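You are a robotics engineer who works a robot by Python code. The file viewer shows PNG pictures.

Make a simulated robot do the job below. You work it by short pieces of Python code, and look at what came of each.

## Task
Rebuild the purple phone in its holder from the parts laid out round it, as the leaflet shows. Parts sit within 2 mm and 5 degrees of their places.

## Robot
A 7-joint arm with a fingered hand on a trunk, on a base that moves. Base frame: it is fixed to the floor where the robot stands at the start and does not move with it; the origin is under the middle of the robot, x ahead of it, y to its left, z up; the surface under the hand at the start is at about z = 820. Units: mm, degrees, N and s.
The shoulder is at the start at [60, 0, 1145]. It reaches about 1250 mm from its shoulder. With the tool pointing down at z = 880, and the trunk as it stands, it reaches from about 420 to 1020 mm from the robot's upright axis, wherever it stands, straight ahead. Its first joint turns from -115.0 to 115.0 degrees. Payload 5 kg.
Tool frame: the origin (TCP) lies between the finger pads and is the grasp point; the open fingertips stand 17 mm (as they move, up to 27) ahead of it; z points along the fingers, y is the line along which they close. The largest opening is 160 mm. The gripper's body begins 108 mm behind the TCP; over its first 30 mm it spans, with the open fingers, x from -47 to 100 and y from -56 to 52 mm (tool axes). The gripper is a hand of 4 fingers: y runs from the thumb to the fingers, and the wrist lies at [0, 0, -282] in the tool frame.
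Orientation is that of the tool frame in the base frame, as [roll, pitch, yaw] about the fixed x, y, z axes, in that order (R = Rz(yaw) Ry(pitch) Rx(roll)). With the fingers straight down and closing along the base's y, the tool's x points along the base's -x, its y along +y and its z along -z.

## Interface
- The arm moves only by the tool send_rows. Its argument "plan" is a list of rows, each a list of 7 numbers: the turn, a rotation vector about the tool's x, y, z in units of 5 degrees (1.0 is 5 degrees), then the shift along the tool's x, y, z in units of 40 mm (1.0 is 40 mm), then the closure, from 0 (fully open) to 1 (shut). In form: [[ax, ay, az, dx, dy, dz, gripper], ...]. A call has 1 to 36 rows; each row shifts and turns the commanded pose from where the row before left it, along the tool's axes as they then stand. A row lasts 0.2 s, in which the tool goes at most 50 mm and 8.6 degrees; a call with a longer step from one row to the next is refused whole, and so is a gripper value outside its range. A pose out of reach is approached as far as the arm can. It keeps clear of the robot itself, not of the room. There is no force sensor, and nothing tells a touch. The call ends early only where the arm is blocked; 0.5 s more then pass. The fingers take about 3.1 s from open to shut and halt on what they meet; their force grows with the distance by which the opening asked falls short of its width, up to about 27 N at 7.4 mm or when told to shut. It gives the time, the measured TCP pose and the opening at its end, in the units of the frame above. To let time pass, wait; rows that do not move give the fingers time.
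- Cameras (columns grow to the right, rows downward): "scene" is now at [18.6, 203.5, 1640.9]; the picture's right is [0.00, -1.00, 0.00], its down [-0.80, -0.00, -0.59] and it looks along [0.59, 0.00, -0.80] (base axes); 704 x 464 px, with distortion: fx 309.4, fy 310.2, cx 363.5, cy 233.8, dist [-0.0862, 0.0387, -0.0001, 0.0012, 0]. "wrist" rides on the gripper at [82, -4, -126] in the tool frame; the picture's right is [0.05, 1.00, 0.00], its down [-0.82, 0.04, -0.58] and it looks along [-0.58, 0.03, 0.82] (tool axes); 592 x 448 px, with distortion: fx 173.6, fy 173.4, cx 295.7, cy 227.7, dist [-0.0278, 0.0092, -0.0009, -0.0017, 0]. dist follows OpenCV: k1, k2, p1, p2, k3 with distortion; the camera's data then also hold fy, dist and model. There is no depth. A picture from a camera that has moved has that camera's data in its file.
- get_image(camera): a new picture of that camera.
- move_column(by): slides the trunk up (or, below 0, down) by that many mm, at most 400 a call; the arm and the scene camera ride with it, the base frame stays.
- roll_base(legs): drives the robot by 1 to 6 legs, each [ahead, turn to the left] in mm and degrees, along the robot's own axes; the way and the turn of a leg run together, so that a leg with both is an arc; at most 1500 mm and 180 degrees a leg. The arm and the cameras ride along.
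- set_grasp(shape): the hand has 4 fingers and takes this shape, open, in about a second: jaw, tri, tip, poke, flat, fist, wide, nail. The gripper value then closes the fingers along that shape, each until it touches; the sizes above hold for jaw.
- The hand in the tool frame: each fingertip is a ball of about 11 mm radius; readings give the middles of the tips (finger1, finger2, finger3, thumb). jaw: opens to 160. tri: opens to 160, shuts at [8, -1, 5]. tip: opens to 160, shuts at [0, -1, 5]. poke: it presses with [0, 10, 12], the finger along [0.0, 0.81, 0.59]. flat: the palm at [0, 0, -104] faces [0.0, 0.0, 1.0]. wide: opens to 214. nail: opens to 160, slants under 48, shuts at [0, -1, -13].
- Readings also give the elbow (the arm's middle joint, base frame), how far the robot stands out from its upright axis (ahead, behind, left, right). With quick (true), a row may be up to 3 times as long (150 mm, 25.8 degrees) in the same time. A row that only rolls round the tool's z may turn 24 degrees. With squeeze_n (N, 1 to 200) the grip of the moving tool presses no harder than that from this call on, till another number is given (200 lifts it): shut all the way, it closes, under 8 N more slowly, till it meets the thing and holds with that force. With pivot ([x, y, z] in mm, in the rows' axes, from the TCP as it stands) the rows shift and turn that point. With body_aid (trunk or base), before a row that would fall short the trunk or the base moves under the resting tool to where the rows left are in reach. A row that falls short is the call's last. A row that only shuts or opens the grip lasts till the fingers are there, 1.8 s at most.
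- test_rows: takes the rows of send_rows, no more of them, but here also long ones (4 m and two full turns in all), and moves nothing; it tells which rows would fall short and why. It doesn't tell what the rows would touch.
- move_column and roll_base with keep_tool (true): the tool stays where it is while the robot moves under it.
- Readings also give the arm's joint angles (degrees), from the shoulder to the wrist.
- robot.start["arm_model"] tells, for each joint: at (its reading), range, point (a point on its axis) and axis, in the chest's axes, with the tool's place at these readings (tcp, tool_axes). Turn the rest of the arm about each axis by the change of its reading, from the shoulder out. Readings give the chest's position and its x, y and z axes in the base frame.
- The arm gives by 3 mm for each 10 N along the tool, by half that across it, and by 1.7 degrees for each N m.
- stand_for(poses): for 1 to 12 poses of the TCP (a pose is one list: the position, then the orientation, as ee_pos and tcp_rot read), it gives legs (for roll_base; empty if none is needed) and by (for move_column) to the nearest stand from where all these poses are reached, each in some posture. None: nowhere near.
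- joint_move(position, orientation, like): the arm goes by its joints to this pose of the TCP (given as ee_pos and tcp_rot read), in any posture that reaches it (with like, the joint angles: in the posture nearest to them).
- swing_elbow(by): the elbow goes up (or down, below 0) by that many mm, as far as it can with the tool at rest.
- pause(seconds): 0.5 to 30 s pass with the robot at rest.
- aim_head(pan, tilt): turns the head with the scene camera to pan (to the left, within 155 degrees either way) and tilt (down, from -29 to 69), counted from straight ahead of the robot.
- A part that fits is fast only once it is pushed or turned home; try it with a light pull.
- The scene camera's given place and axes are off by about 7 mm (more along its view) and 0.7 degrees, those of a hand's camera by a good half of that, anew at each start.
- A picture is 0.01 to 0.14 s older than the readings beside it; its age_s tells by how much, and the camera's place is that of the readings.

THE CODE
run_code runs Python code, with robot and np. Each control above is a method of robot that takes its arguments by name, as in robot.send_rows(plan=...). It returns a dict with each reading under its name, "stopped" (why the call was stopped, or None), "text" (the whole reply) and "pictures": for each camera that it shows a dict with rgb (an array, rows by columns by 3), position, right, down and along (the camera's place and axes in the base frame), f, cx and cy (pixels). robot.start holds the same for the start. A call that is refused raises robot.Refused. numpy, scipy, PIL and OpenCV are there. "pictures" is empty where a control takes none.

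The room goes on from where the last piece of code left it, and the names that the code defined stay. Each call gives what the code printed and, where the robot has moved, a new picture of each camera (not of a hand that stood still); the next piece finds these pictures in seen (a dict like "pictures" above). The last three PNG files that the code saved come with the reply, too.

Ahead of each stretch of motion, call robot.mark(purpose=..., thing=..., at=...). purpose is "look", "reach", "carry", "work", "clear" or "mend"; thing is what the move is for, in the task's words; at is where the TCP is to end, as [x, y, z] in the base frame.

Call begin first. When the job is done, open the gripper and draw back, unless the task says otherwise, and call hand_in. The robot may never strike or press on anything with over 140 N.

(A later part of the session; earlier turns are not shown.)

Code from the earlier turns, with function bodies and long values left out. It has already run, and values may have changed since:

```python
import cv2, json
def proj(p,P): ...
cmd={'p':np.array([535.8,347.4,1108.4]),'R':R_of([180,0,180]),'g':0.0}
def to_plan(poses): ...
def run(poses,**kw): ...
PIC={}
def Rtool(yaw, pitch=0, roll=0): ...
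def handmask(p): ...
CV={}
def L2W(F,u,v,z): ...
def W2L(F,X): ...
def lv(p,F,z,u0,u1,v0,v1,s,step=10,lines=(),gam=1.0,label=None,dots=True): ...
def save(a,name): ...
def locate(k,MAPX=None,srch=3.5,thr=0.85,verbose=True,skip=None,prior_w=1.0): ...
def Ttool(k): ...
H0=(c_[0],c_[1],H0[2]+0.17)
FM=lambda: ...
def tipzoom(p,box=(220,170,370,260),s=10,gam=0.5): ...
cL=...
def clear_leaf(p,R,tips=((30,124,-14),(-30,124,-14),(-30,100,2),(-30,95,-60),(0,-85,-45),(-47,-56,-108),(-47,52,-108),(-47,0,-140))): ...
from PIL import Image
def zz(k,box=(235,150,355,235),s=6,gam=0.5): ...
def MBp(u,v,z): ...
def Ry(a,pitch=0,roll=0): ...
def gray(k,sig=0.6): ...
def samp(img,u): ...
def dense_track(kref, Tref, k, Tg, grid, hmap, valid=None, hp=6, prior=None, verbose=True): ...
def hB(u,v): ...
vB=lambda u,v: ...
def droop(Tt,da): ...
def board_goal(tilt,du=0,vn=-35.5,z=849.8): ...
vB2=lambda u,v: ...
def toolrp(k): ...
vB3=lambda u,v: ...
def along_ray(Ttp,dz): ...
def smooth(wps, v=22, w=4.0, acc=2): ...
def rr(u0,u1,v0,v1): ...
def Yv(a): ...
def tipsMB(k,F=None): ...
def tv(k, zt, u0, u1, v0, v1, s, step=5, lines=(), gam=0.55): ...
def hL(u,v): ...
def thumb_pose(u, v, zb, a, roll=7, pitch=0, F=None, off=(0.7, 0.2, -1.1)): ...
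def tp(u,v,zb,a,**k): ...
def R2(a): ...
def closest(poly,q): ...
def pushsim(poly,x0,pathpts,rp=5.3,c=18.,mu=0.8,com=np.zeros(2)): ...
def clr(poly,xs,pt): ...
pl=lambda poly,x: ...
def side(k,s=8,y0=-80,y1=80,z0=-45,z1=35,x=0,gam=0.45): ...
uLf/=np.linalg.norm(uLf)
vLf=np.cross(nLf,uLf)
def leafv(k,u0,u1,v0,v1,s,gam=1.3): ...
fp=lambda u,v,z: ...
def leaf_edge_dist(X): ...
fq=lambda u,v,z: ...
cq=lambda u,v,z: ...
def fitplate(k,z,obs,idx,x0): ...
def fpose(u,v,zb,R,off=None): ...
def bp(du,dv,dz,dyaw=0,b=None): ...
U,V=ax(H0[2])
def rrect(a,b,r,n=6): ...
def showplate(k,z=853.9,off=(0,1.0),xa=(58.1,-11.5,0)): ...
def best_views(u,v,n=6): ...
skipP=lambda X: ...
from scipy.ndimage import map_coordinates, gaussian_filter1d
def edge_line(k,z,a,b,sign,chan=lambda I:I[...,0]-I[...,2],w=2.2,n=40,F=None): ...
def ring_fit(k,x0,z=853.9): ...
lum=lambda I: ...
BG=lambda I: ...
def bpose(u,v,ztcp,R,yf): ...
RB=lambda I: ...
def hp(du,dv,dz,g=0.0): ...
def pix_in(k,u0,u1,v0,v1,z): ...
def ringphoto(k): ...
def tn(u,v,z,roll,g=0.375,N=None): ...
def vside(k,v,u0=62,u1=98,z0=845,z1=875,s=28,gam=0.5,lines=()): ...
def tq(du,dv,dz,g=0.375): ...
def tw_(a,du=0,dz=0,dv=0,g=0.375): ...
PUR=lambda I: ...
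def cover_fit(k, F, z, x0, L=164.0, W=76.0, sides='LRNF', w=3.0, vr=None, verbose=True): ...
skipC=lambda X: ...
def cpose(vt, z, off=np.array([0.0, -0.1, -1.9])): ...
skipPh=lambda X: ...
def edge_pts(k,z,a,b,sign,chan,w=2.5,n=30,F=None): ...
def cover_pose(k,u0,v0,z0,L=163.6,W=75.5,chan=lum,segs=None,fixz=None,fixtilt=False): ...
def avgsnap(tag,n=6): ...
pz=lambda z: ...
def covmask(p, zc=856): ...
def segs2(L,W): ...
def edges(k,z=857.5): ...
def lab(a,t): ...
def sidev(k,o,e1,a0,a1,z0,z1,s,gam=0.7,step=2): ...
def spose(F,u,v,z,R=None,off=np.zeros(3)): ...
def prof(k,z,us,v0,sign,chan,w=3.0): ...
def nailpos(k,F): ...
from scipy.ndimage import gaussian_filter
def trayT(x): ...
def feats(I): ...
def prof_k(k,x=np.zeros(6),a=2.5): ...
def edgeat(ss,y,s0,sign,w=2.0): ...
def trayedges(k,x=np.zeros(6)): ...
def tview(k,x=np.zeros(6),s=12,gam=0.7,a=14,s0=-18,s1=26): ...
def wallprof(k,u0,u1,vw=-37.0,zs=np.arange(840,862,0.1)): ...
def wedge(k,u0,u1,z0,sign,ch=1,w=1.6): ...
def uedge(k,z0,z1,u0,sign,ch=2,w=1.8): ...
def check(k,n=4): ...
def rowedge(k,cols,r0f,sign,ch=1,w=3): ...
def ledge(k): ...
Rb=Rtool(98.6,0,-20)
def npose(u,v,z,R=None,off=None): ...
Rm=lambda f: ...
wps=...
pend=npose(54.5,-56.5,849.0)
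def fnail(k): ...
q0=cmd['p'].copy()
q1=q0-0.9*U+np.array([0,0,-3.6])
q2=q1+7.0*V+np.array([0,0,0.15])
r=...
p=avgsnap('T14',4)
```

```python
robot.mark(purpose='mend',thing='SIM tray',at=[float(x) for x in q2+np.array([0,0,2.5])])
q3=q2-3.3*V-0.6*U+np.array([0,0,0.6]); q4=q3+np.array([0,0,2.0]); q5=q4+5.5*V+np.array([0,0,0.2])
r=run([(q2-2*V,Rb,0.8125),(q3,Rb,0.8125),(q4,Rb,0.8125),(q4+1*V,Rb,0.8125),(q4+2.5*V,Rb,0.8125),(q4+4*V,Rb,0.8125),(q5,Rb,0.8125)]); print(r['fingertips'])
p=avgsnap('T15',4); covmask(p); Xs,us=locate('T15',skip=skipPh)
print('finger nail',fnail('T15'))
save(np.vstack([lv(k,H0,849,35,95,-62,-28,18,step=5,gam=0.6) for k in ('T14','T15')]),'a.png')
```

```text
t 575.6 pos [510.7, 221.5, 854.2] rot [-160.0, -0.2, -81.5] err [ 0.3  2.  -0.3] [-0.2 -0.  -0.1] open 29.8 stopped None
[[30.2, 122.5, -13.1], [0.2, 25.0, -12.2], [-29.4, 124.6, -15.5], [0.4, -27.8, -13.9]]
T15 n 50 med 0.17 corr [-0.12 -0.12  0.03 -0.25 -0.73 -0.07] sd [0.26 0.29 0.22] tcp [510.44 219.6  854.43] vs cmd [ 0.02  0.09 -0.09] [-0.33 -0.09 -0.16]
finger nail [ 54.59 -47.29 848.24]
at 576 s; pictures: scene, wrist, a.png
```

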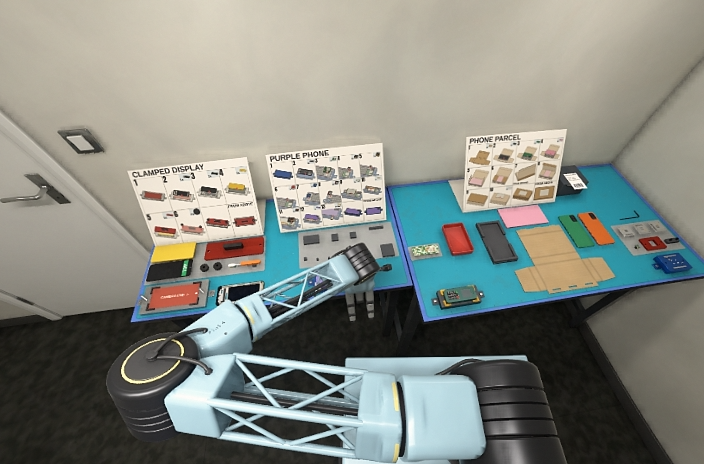

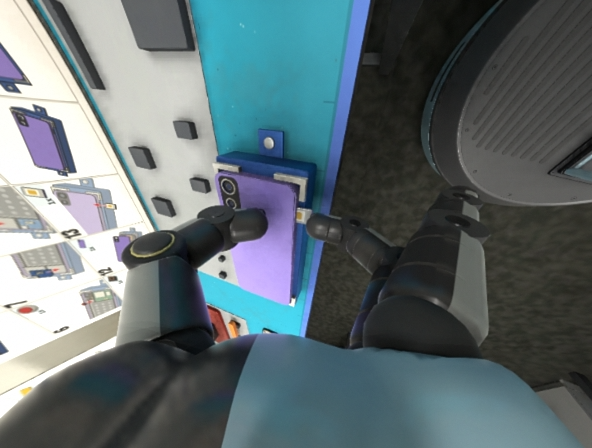

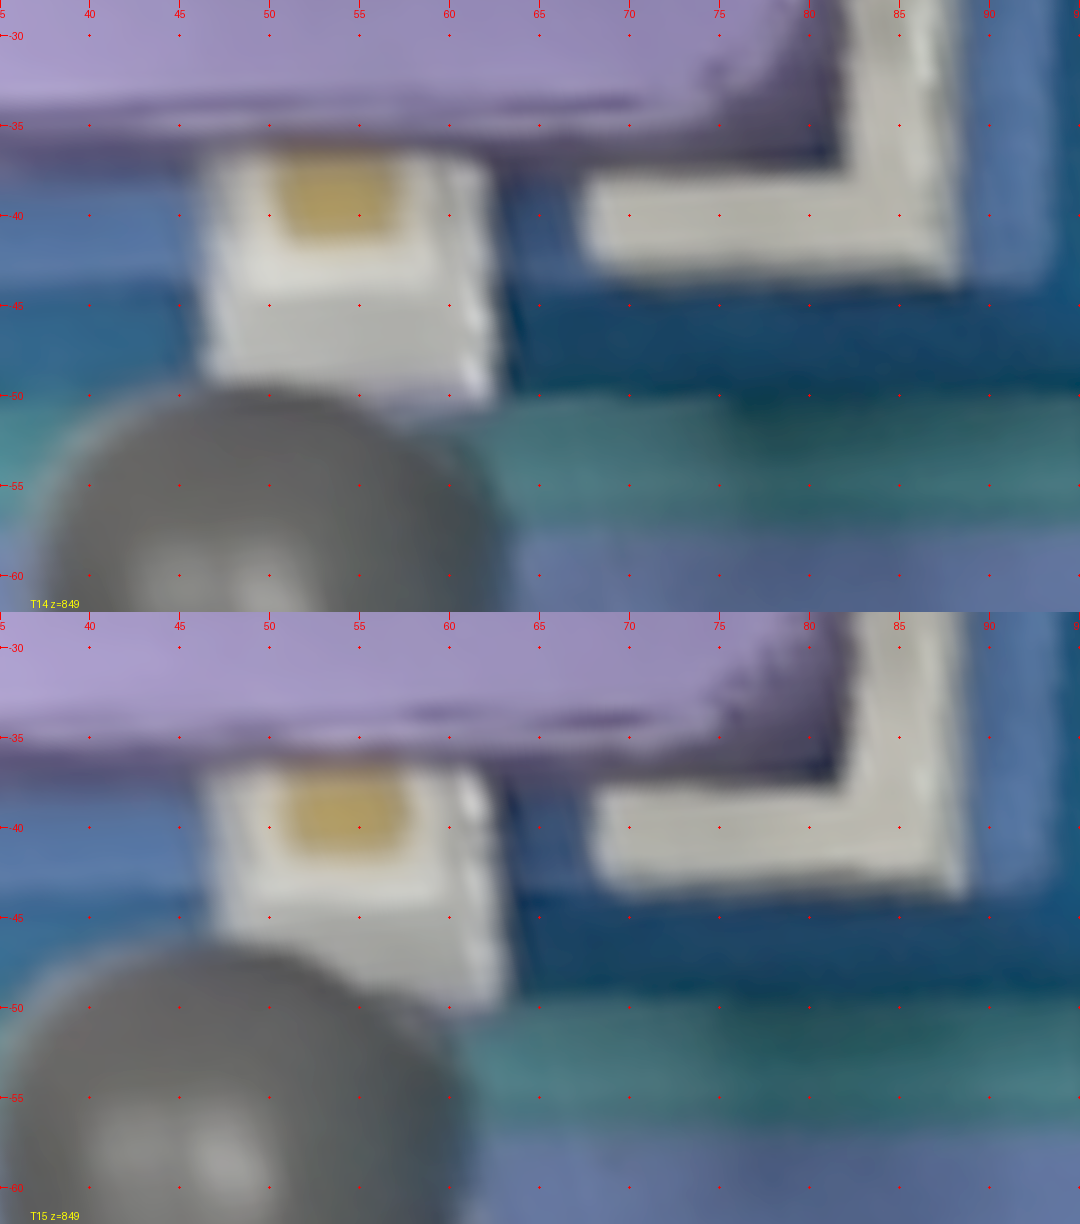

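```python
q6=q5-5.0*V; q7=q6+np.array([0,0,-2.5]); q8=q7+8.5*V+np.array([0,0,0.2])
r=run([(q5-2.5*V,Rb,0.8125),(q6,Rb,0.8125),(q7,Rb,0.8125),(q7+1*V,Rb,0.8125),(q7+3*V,Rb,0.8125),(q7+5*V,Rb,0.8125),(q7+7*V,Rb,0.8125),(q8,Rb,0.8125)]); print(r['fingertips'])
p=avgsnap('T16',4); covmask(p); Xs,us=locate('T16',skip=skipPh)
print('finger nail',fnail('T16'))
save(np.vstack([lv(k,H0,849,35,95,-62,-28,18,step=5,gam=0.6) for k in ('T15','T16')]),'a.png')
```

```text
t 577.5 pos [512.6, 222.4, 852.8] rot [-160.0, -0.2, -81.6] err [-1.3  2.4  0.6] [-0.2 -0.  -0.2] open 29.8 stopped None
[[30.2, 122.5, -13.1], [0.2, 25.0, -12.2], [-29.4, 124.6, -15.5], [0.4, -27.8, -13.9]]
T16 n 48 med 0.17 corr [-0.09 -0.04  0.08 -0.15 -0.87  0.76] sd [0.25 0.31 0.24] tcp [512.84 220.25 853.13] vs cmd [-1.05  0.23  0.91] [-0.31  0.   -0.16]
finger nail [ 54.29 -44.84 846.96]
at 578 s; pictures: scene, wrist, a.png
```

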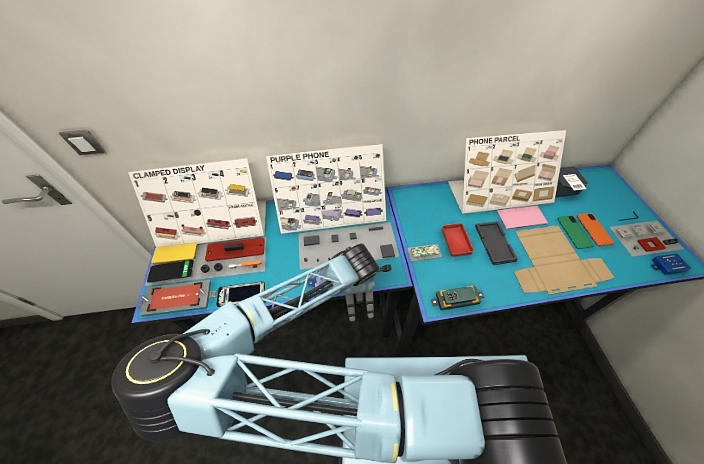

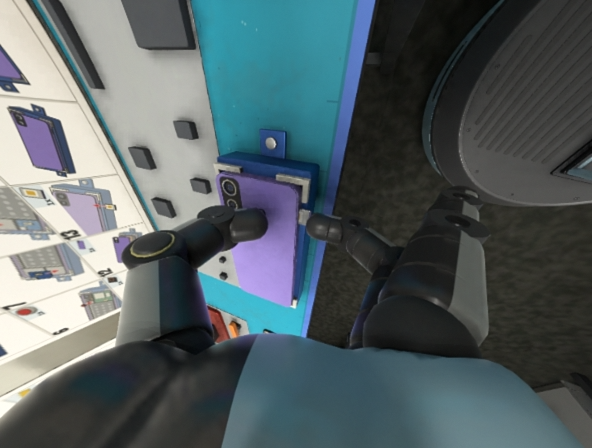

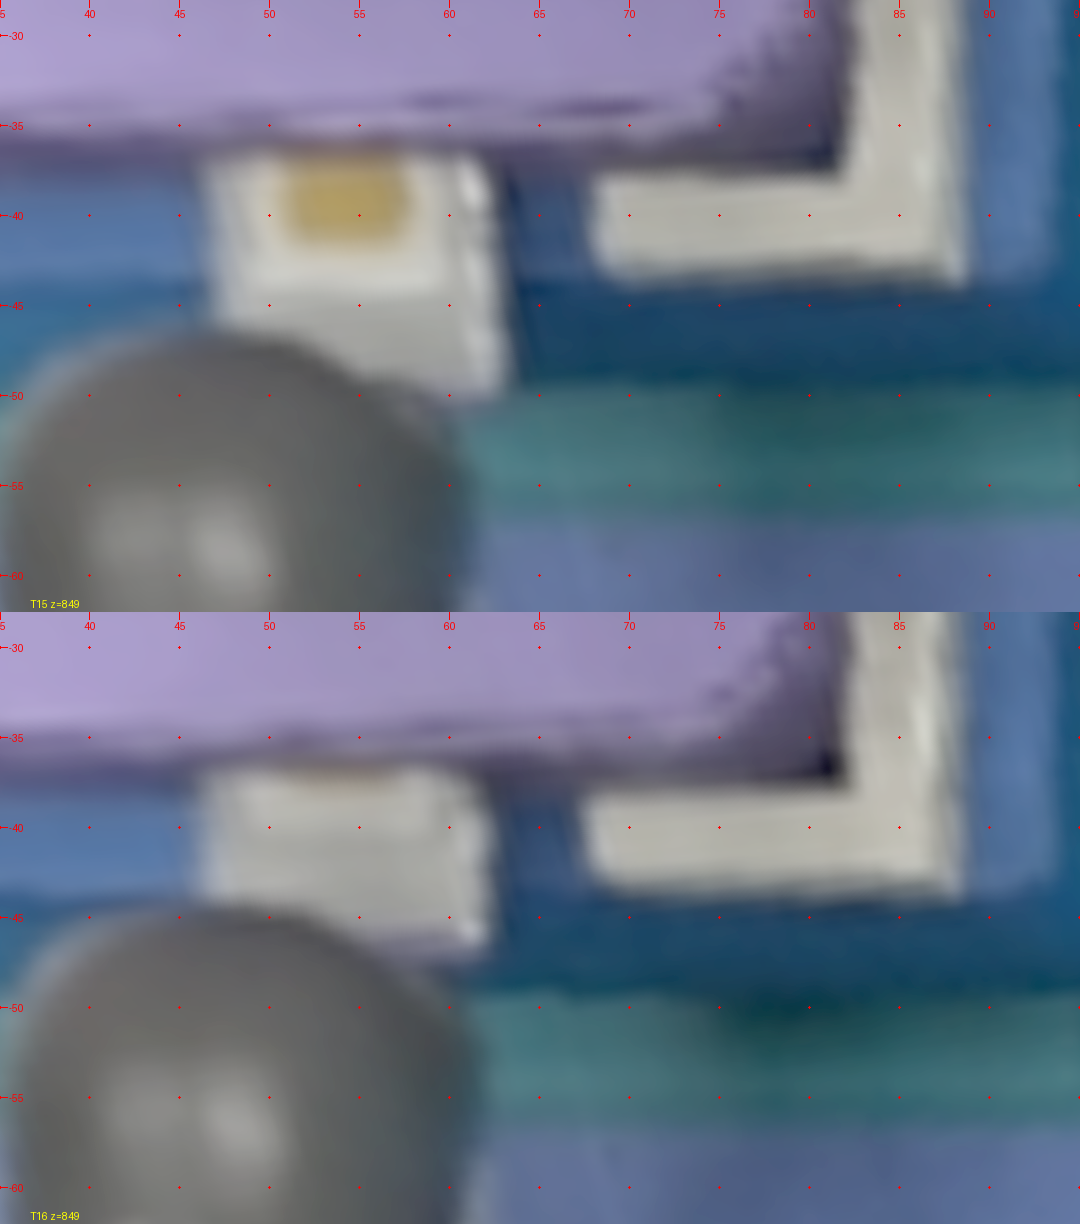

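```python
robot.mark(purpose='work',thing='SIM tray',at=[float(x) for x in q8+9*V])
q9=q8+6.0*V+np.array([0,0,0.5])
r=run([(q8+(q9-q8)*f,Rb,0.8125) for f in (0.2,0.5,0.8,1.0)]); print(r['fingertips'])
p=avgsnap('T17',4); covmask(p); Xs,us=locate('T17',skip=skipPh)
print('finger nail',fnail('T17'),tipsMB('T17',H0))
save(np.vstack([lv(k,H0,849,35,95,-58,-28,18,step=5,gam=0.5) for k in ('T16','T17')]),'a.png')
save(np.hstack([zz(k,(290,195,330,235),10,0.45) for k in ('T13','T15','T16')]),'b.png')
```

```text
t 578.8 pos [518.5, 222.5, 853.0] rot [-160.0, -0.2, -81.6] err [-1.3  1.6  0.3] [-0.2 -0.  -0.2] open 29.8 stopped None
[[30.2, 122.5, -13.1], [0.2, 25.0, -12.2], [-29.4, 124.6, -15.5], [0.4, -27.8, -13.9]]
T17 n 50 med 0.21 corr [-0.12 -0.04  0.05  0.75 -0.34  0.02] sd [0.25 0.24 0.2 ] tcp [519.58 221.11 853.21] vs cmd [-0.24  0.22  0.49] [-0.33 -0.08 -0.16]
finger nail [ 54.42 -38.03 847.02] [array([  84.9, -142.1,  823.7]), array([ 54.6, -50.2, 856.1]), array([  25.3, -144.9,  824.9]), array([ 54.6,  -1.2, 875.8])]
at 579 s; pictures: scene, wrist, a.png, b.png
```

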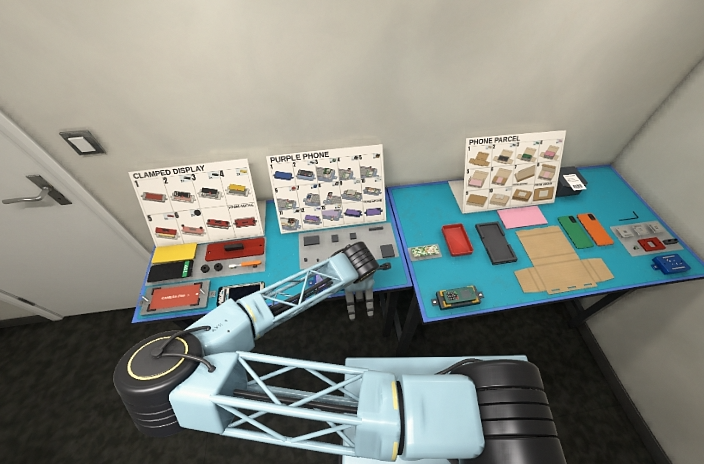

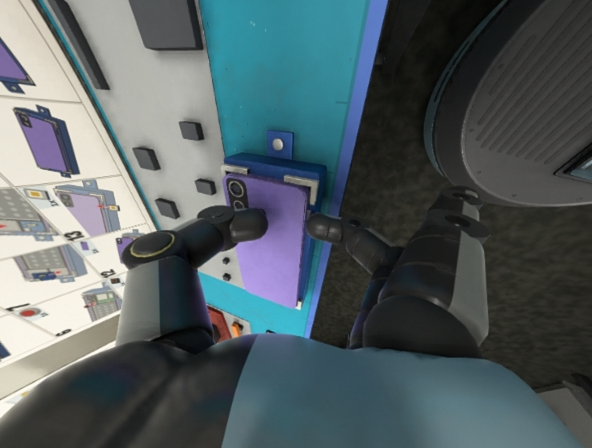

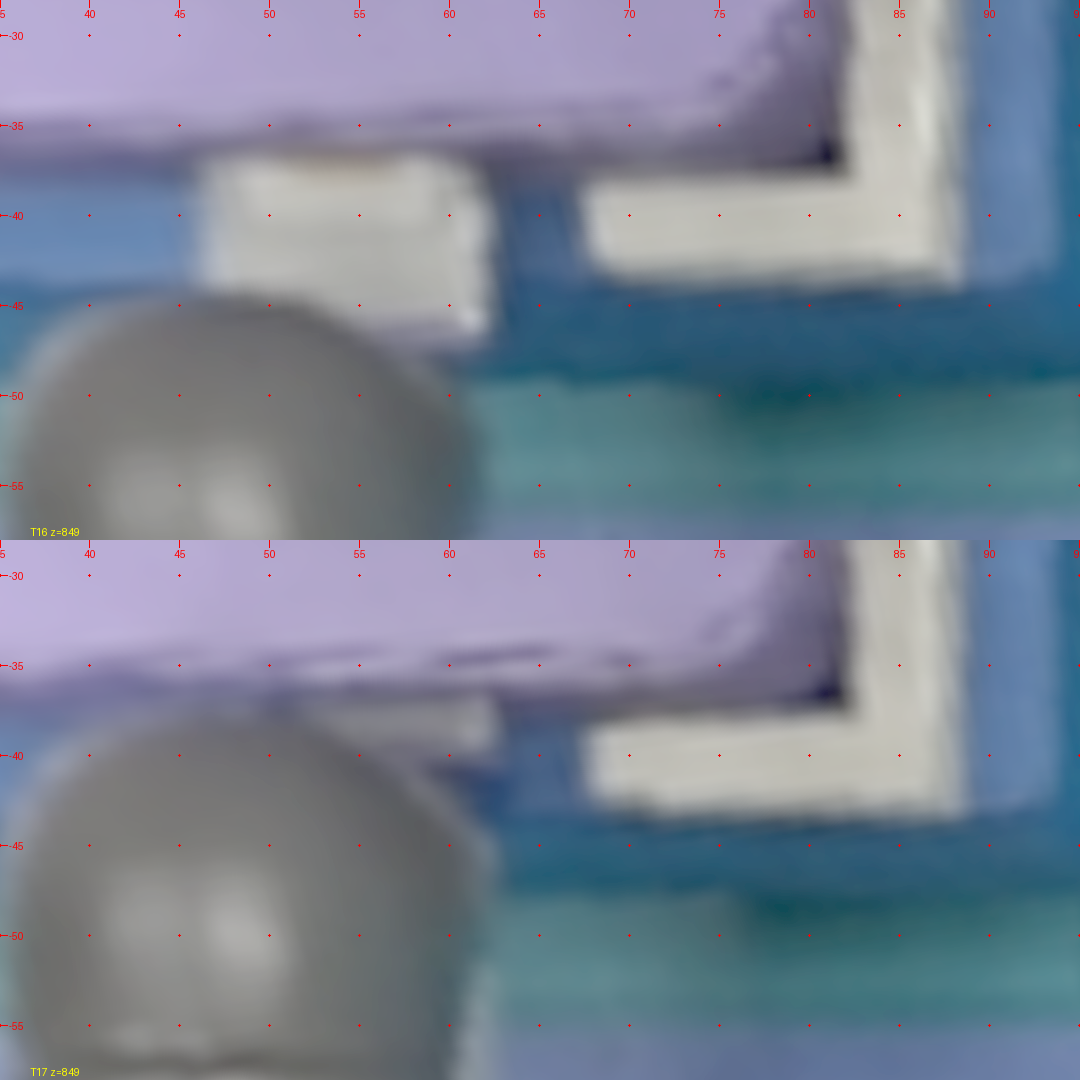

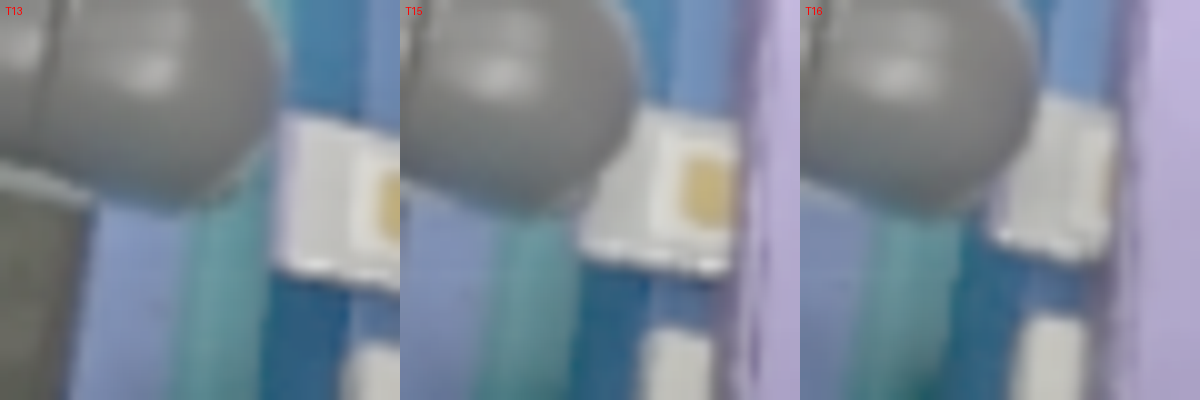

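```python
q10=q9+4.5*V+np.array([0,0,0.3])
r=run([(q9+(q10-q9)*f,Rb,0.8125) for f in (0.25,0.55,0.85,1.0)]); print(r['fingertips'])
p=avgsnap('T18',5); covmask(p); Xs,us=locate('T18',skip=skipPh)
print('finger nail',fnail('T18'),tipsMB('T18',H0))
save(np.vstack([lv(k,H0,849,35,95,-52,-28,20,step=5,gam=0.45) for k in ('T17','T18')]),'a.png')
save(np.hstack([zz(k,(290,195,330,235),10,0.4) for k in ('T16','T17','T18')]),'b.png')
```

```text
t 580.2 pos [523.1, 223.2, 853.7] rot [-160.1, -0.2, -81.6] err [-1.2  1.7  0.7] [-0.2  0.1 -0.2] open 31.2 stopped None
[[30.2, 122.5, -13.1], [-0.2, 26.7, -11.5], [-29.4, 124.6, -15.5], [0.4, -27.8, -13.9]]
T18 n 53 med 0.22 corr [-0.08 -0.08  0.    0.59 -0.35  0.1 ] sd [0.23 0.23 0.17] tcp [523.42 221.3  854.06] vs cmd [-0.86 -0.25  1.03] [-0.33 -0.03 -0.18]
finger nail [ 54.8  -35.58 846.64] [array([  85.2, -138.3,  824.7]), array([ 54.6, -47.7, 855.7]), array([  25.6, -141.1,  825.9]), array([ 55. ,   2.7, 876.6])]
at 580 s; pictures: scene, wrist, a.png, b.png
```

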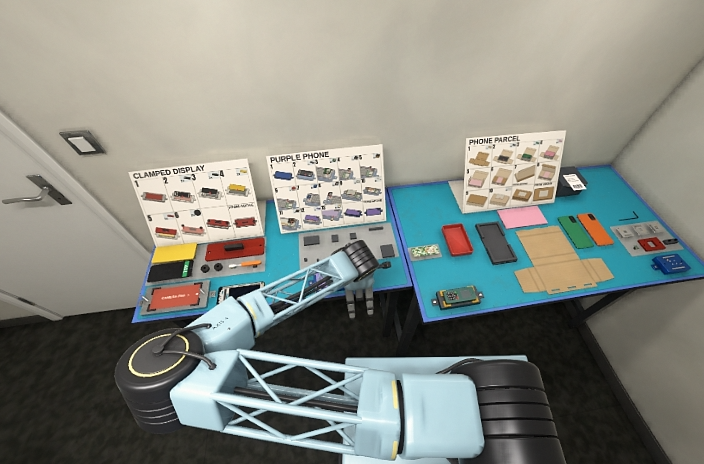

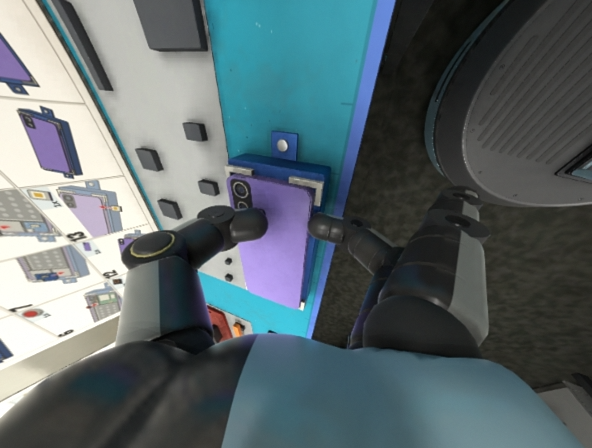

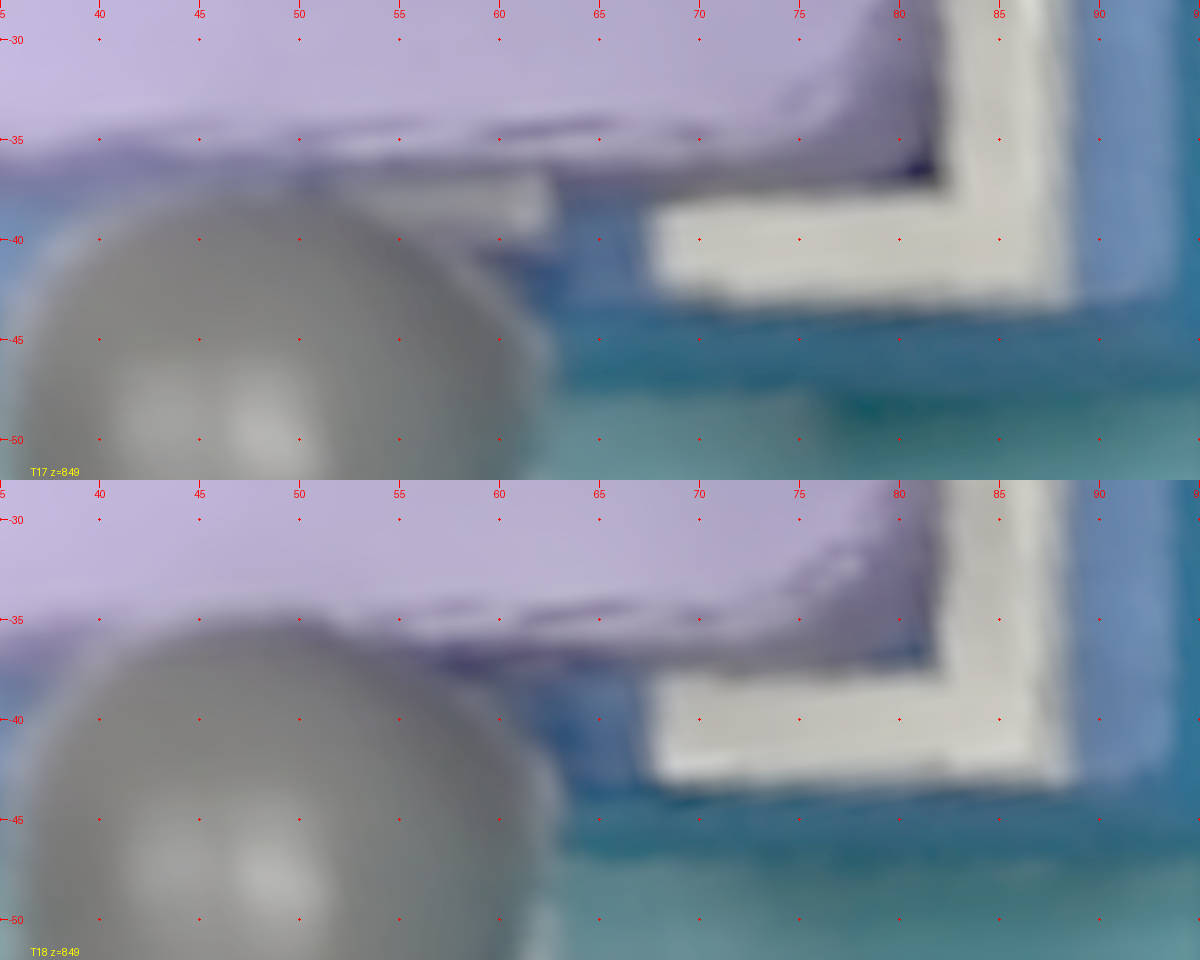

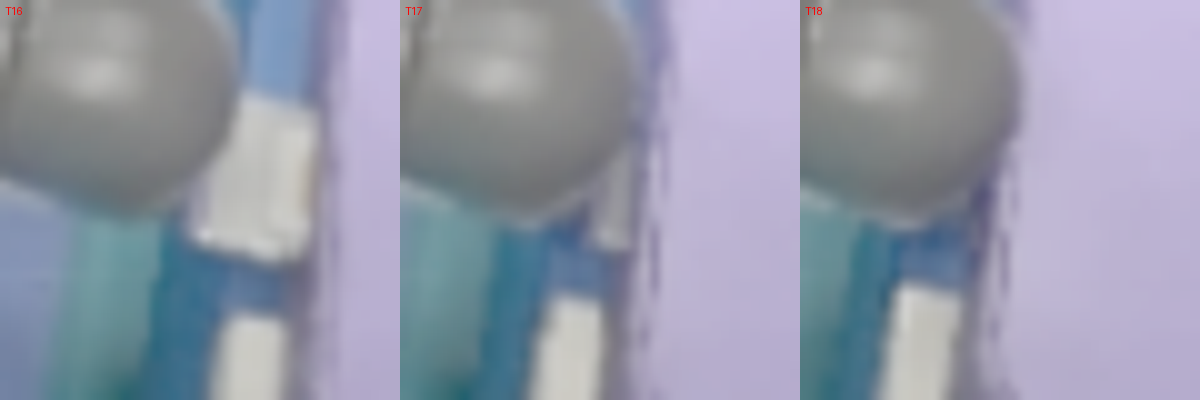

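```python
BC=np.array([0,26.7,-11.5]); bc=q10+Rb@BC
def bp(dv,dz,ro): R=Rtool(98.6,0,-ro); return (bc+dv*V+np.array([0,0,dz])-R@BC,R,0.8125)
seq=[bp(0.6,0.2,21.5),bp(1.5,0.5,23.5),bp(2.5,0.7,25),bp(3.5,0.9,26),bp(3.5,0.9,26)]
print(robot.test_rows(plan=to_plan(seq))['text'][:60])
r=run(seq,squeeze_n=27); print(r['fingertips'],r['joint angles'])
p=avgsnap('T19',5); covmask(p); Xs,us=locate('T19',skip=skipPh)
print('finger nail',fnail('T19'),tipsMB('T19',H0))
save(np.vstack([lv(k,H0,849,35,95,-52,-28,20,step=5,gam=0.45) for k in ('T18','T19')]),'a.png')
```

```text
every row is in reach
fingertips at the last pose, as now be
t 581.8 pos [524.3, 224.2, 857.5] rot [-154.3, -0.3, -81.4] err [-3.5  2.1  0.5] [-0.3  0.3 -0. ] open 33.4 stopped None
[[30.2, 122.5, -13.1], [0.6, 30.1, -10.6], [-29.4, 124.6, -15.5], [0.4, -27.8, -13.9]] [-91.5, 89.4, -63.0, 136.4, -45.2, -58.9, -67.4]
T19 n 57 med 0.18 corr [-0.11 -0.13 -0.01 -0.44 -0.91 -0.13] sd [0.24 0.26 0.18] tcp [524.17 221.55 857.71] vs cmd [-3.58 -0.51  0.74] [-0.43  0.14  0.03]
finger nail [ 54.77 -36.62 846.33] [array([  85.6, -133.8,  816.4]), array([ 55.4, -49.6, 854.2]), array([  26. , -137. ,  817.2]), array([ 54.7,   1.1, 882.3])]
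at 582 s; pictures: scene, wrist, a.png
```

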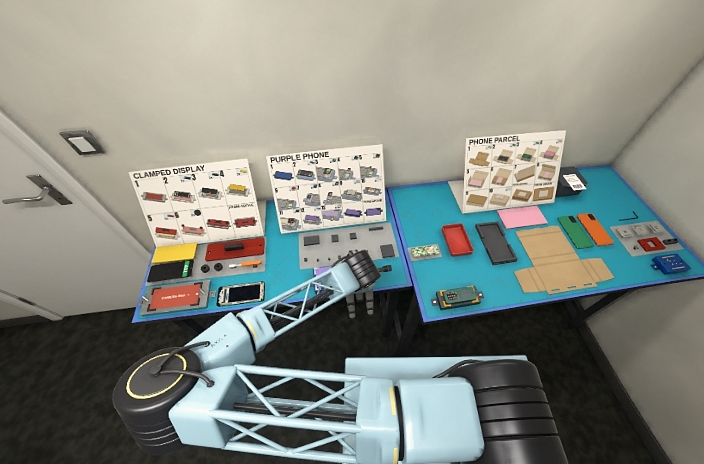

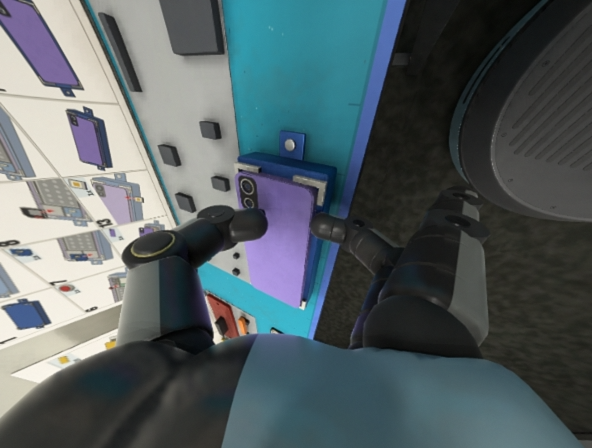

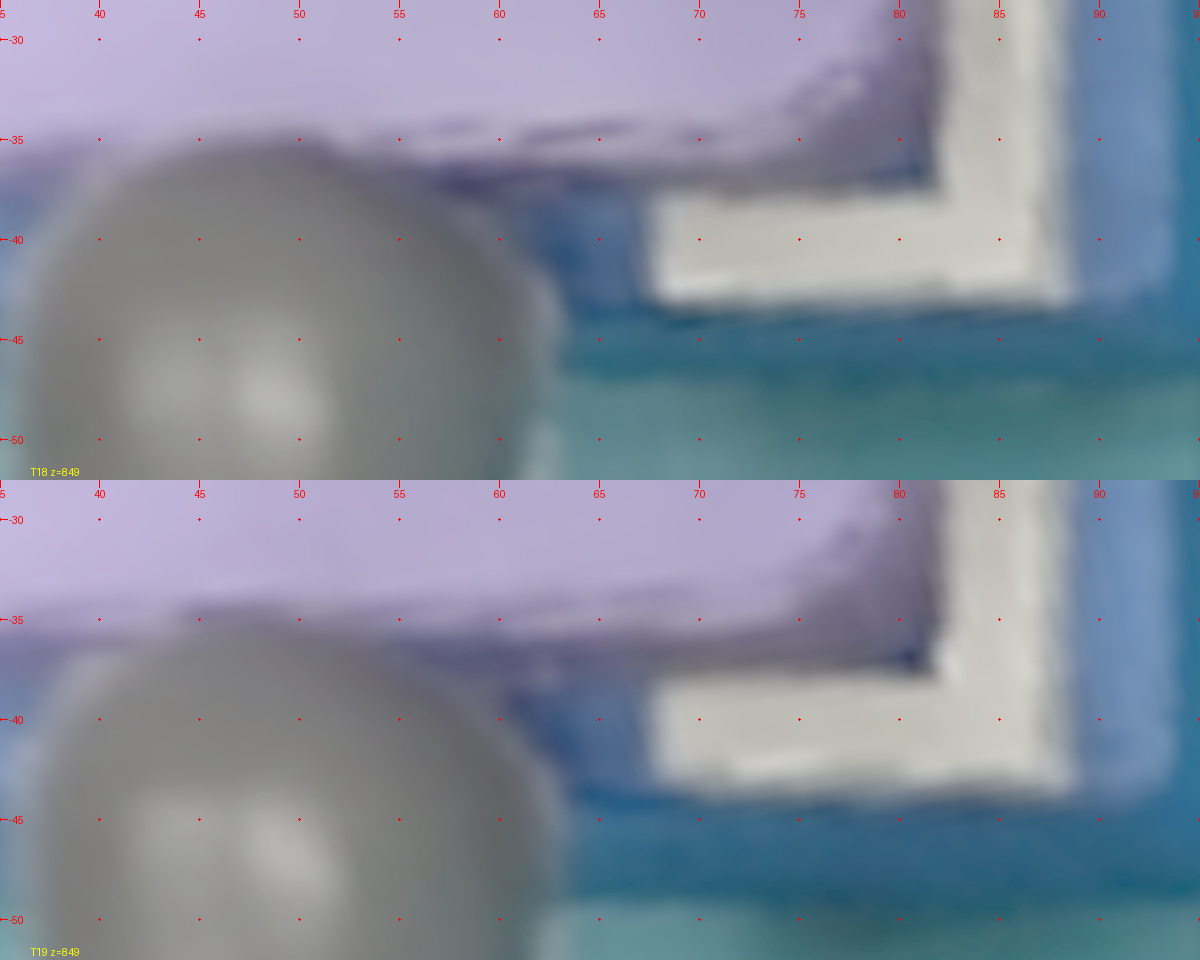

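```python
p=avgsnap('T19',12); covmask(p); Xs,us=locate('T19',skip=skipPh); print(np.round(W2L(H0,CV['T19']['position']),1))
def vprof(k,u0,u1,z=849,vs=np.arange(-44,-32,0.5)):
    c=CV[k]; I=c['rgb'].astype(float); us=np.linspace(u0,u1,7)
    uv=proj(c,np.array([L2W(H0,u,v,z) for v in vs for u in us]))
    return vs,np.stack([map_coordinates(I[...,ch],[uv[:,1],uv[:,0]],order=3).reshape(len(vs),-1).mean(1) for ch in range(3)],-1)
for k in ('T18','T19'):
    for a,b in ((60.5,62.5),(64,66),(25,33)):
        vs,pr=vprof(k,a,b); print(k,(a,b),' '.join('%g:%d'%(v,q[0]) for v,q in zip(vs,pr) if -42<=v<=-34))
save(np.hstack([zz(k,(295,200,325,230),20,0.4) for k in ('T18','T19')]),'b.png')
save(lv('T19',H0,849,50,75,-46,-30,45,step=2,gam=0.4),'a.png')
```

```text
T19 n 56 med 0.16 corr [-0.1  -0.12  0.01 -0.45 -1.08 -0.03] sd [0.24 0.28 0.2 ] tcp [524.11 221.41 857.75] vs cmd [-3.64 -0.65  0.79] [-0.43  0.15  0.05]
[133.2 -74.3 970.7]
T18 (60.5, 62.5) -42:35 -41.5:29 -41:22 -40.5:18 -40:17 -39.5:18 -39:18 -38.5:18 -38:23 -37.5:27 -37:27 -36.5:33 -36:55 -35.5:73 -35:76 -34.5:89 -34:114
T18 (64, 66) -42:16 -41.5:14 -41:14 -40.5:15 -40:17 -39.5:20 -39:23 -38.5:24 -38:22 -37.5:21 -37:24 -36.5:38 -36:66 -35.5:93 -35:88 -34.5:74 -34:96
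T18 (25, 33) -42:49 -41.5:47 -41:45 -40.5:44 -40:44 -39.5:45 -39:47 -38.5:49 -38:51 -37.5:52 -37:55 -36.5:62 -36:73 -35.5:88 -35:108 -34.5:128 -34:139
T19 (60.5, 62.5) -42:31 -41.5:27 -41:23 -40.5:19 -40:15 -39.5:14 -39:16 -38.5:24 -38:32 -37.5:31 -37:30 -36.5:33 -36:47 -35.5:67 -35:75 -34.5:78 -34:87
T19 (64, 66) -42:15 -41.5:15 -41:16 -40.5:18 -40:20 -39.5:23 -39:23 -38.5:24 -38:27 -37.5:30 -37:32 -36.5:36 -36:46 -35.5:66 -35:86 -34.5:90 -34:90
T19 (25, 33) -42:45 -41.5:44 -41:43 -40.5:43 -40:42 -39.5:43 -39:44 -38.5:46 -38:48 -37.5:49 -37:51 -36.5:55 -36:69 -35.5:90 -35:109 -34.5:120 -34:130
at 582 s; pictures: b.png, a.png
```

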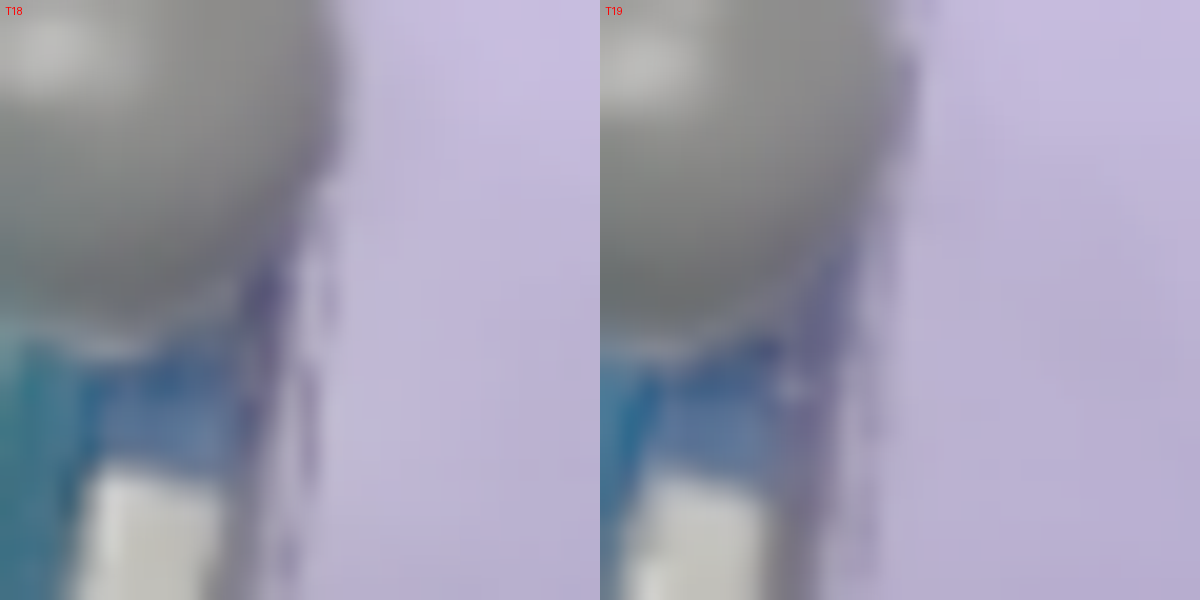

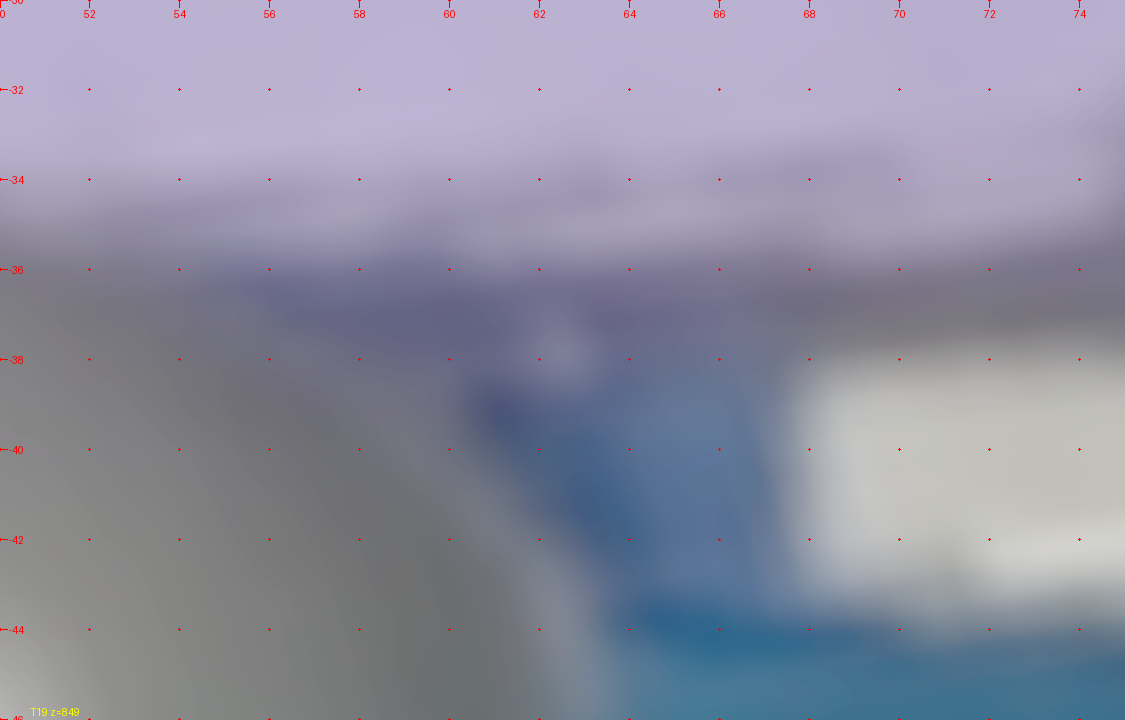

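```python
def best(uu,vv,n=6):
    X=cL+uLf*uu+vLf*vv; out=[]
    for k,c in CV.items():
        if 'rgb' not in c: continue
        try:
            d=X-c['position']
            if d@c['along']<0.35*np.linalg.norm(d): continue
            ok=True
            for du,dv in ((0,0),(-12,0),(12,0),(0,6),(0,-6)):
                u=proj(c,X+uLf*du+vLf*dv)
                if not(3<u[0]<588 and 3<u[1]<444) or (k in PIC and handmask(PIC[k])[int(u[1]),int(u[0])]==0): ok=False
            if not ok: continue
            u=proj(c,X); J=np.c_[proj(c,X+uLf)-u,proj(c,X+vLf)-u]; out.append((round(float(1/np.linalg.norm(np.linalg.inv(J)[1])),2),k))
        except Exception as e: pass
    out.sort(reverse=True); return out[:n]
b1=best(170,-81); b2=best(92,-78); print(b1,b2)
save(np.vstack([np.hstack([lab(leafv(k,125,205,-90,-48,8,0.7),k) for _,k in b1[i:i+2]]) for i in (0,2,4)]),'a.png')
save(np.vstack([np.hstack([lab(leafv(k,40,120,-90,-42,8,0.7),k) for _,k in b2[i:i+2]]) for i in (0,2,4)]),'b.png')
```

```text
[(1.81, 'C4'), (1.76, 'C5'), (1.7, 'C3'), (1.5, 'C6'), (1.49, 'C2'), (1.31, 'T19')] [(1.69, 'B'), (1.19, 'T18'), (1.19, 'T17'), (1.19, 'T16'), (1.18, 'T14'), (1.17, 'T15')]
at 582 s; pictures: a.png, b.png
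```

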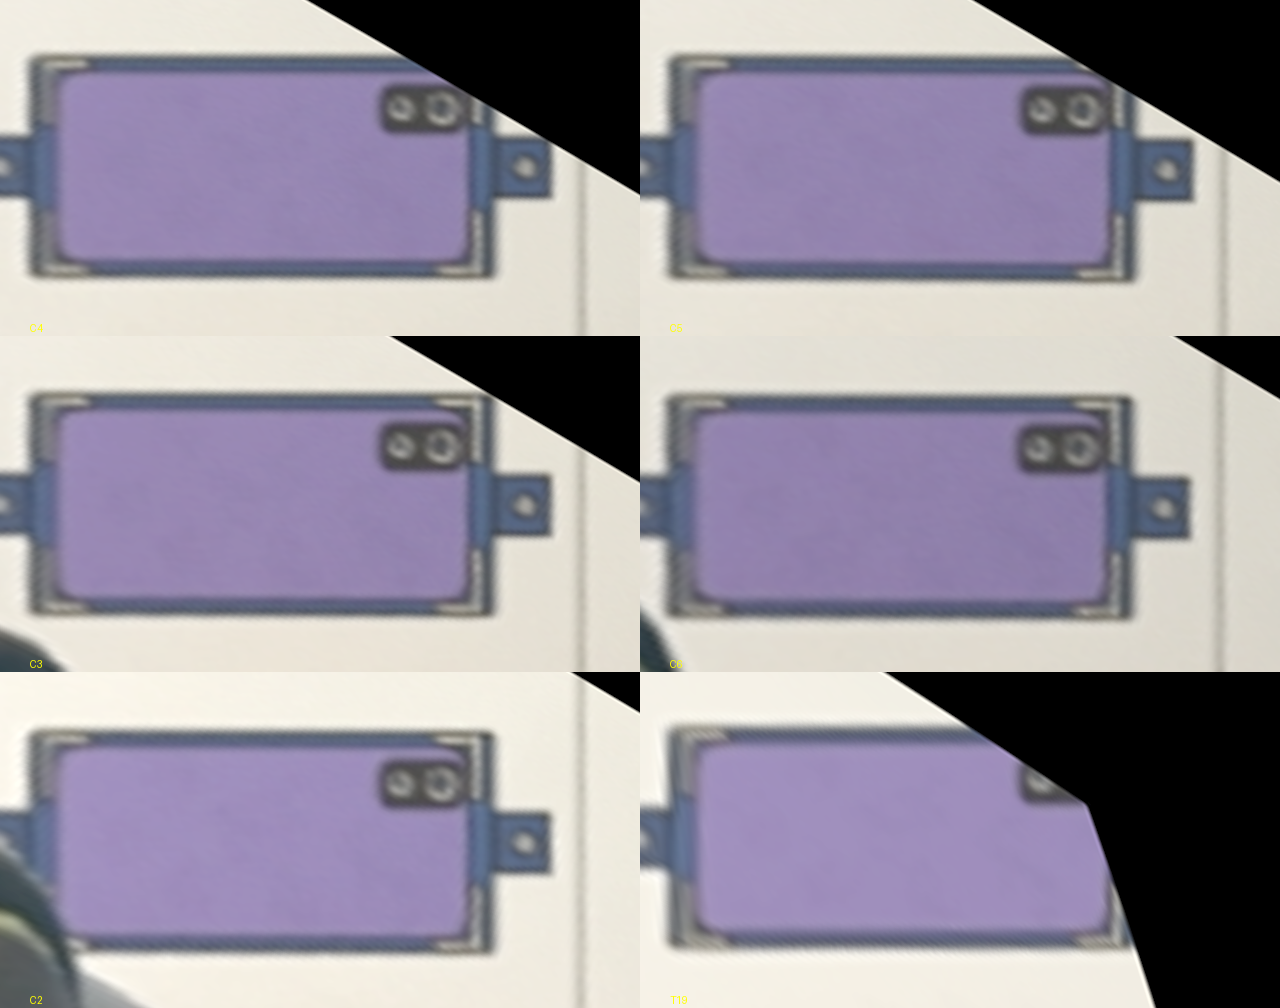

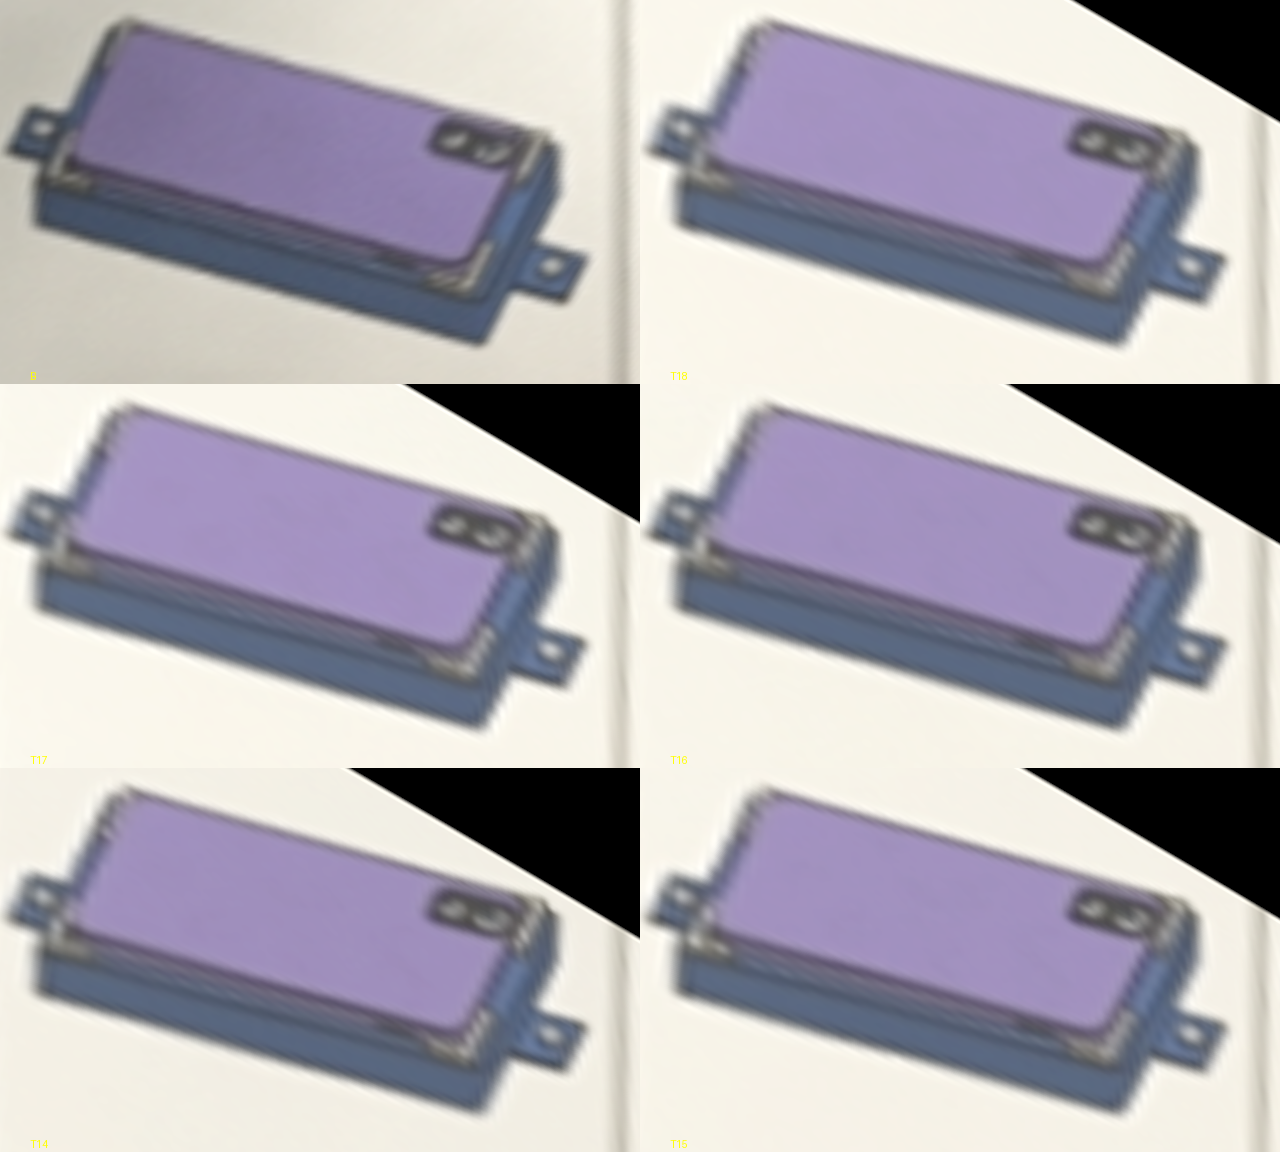

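```python
S=10
ims=[leafv(k,128,195,-88,-52,S,1.0).astype(np.float32) for k in ('C4','C5','C3','C6','C2')]
g=lambda a:a.mean(2).astype(np.float32)
acc=[ims[0]]
msk=np.zeros(ims[0].shape[:2],np.uint8); msk[150:,150:]=1
for a in ims[1:]:
    W_=np.eye(2,3,dtype=np.float32); cc,W_=cv2.findTransformECC(g(ims[0]),g(a),W_,cv2.MOTION_AFFINE,(3,100,1e-6),msk,5)
    b=cv2.warpAffine(a,W_,a.shape[1::-1],flags=cv2.INTER_CUBIC|cv2.WARP_INVERSE_MAP); acc.append(b*ims[0][200:260,200:400].mean()/b[200:260,200:400].mean())
A=np.mean(acc,0); band=A[260:320]
base_=np.median(band[:,120:400],axis=1,keepdims=True)
d=np.clip(128+(gaussian_filter(band-base_,(0,3,0)))*6,0,255)
out=np.vstack([np.clip(band*1.6,0,255),d]).astype(np.uint8)
Image.fromarray(out).resize((1340,600),Image.BICUBIC).save('a.png')
print(np.round(base_[::2,0]).astype(int).tolist())
# step 13 picture
b3=best(10,-75); print(b3)
save(np.hstack([lab(leafv(k,-25,35,-90,-45,11,0.7),k) for _,k in b3[:2]]),'b.png')
```

```text
[[121, 102, 153], [121, 102, 153], [121, 102, 153], [121, 102, 153], [121, 103, 153], [121, 103, 153], [121, 104, 153], [121, 104, 152], [120, 104, 151], [117, 103, 148], [112, 99, 142], [103, 92, 133], [91, 84, 121], [79, 75, 110], [70, 69, 101], [64, 66, 96], [61, 65, 94], [60, 65, 91], [58, 64, 87], [55, 62, 81], [55, 61, 77], [62, 67, 78], [79, 82, 89], [106, 107, 109], [139, 138, 136], [171, 169, 163], [198, 194, 185], [216, 211, 199], [226, 220, 207], [230, 224, 209]]
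[(1.58, 'B'), (1.47, 'H6'), (1.36, 'H5'), (1.35, 'H4'), (1.33, 'H3'), (1.27, 'Y14')]
at 582 s; pictures: a.png, b.png
```

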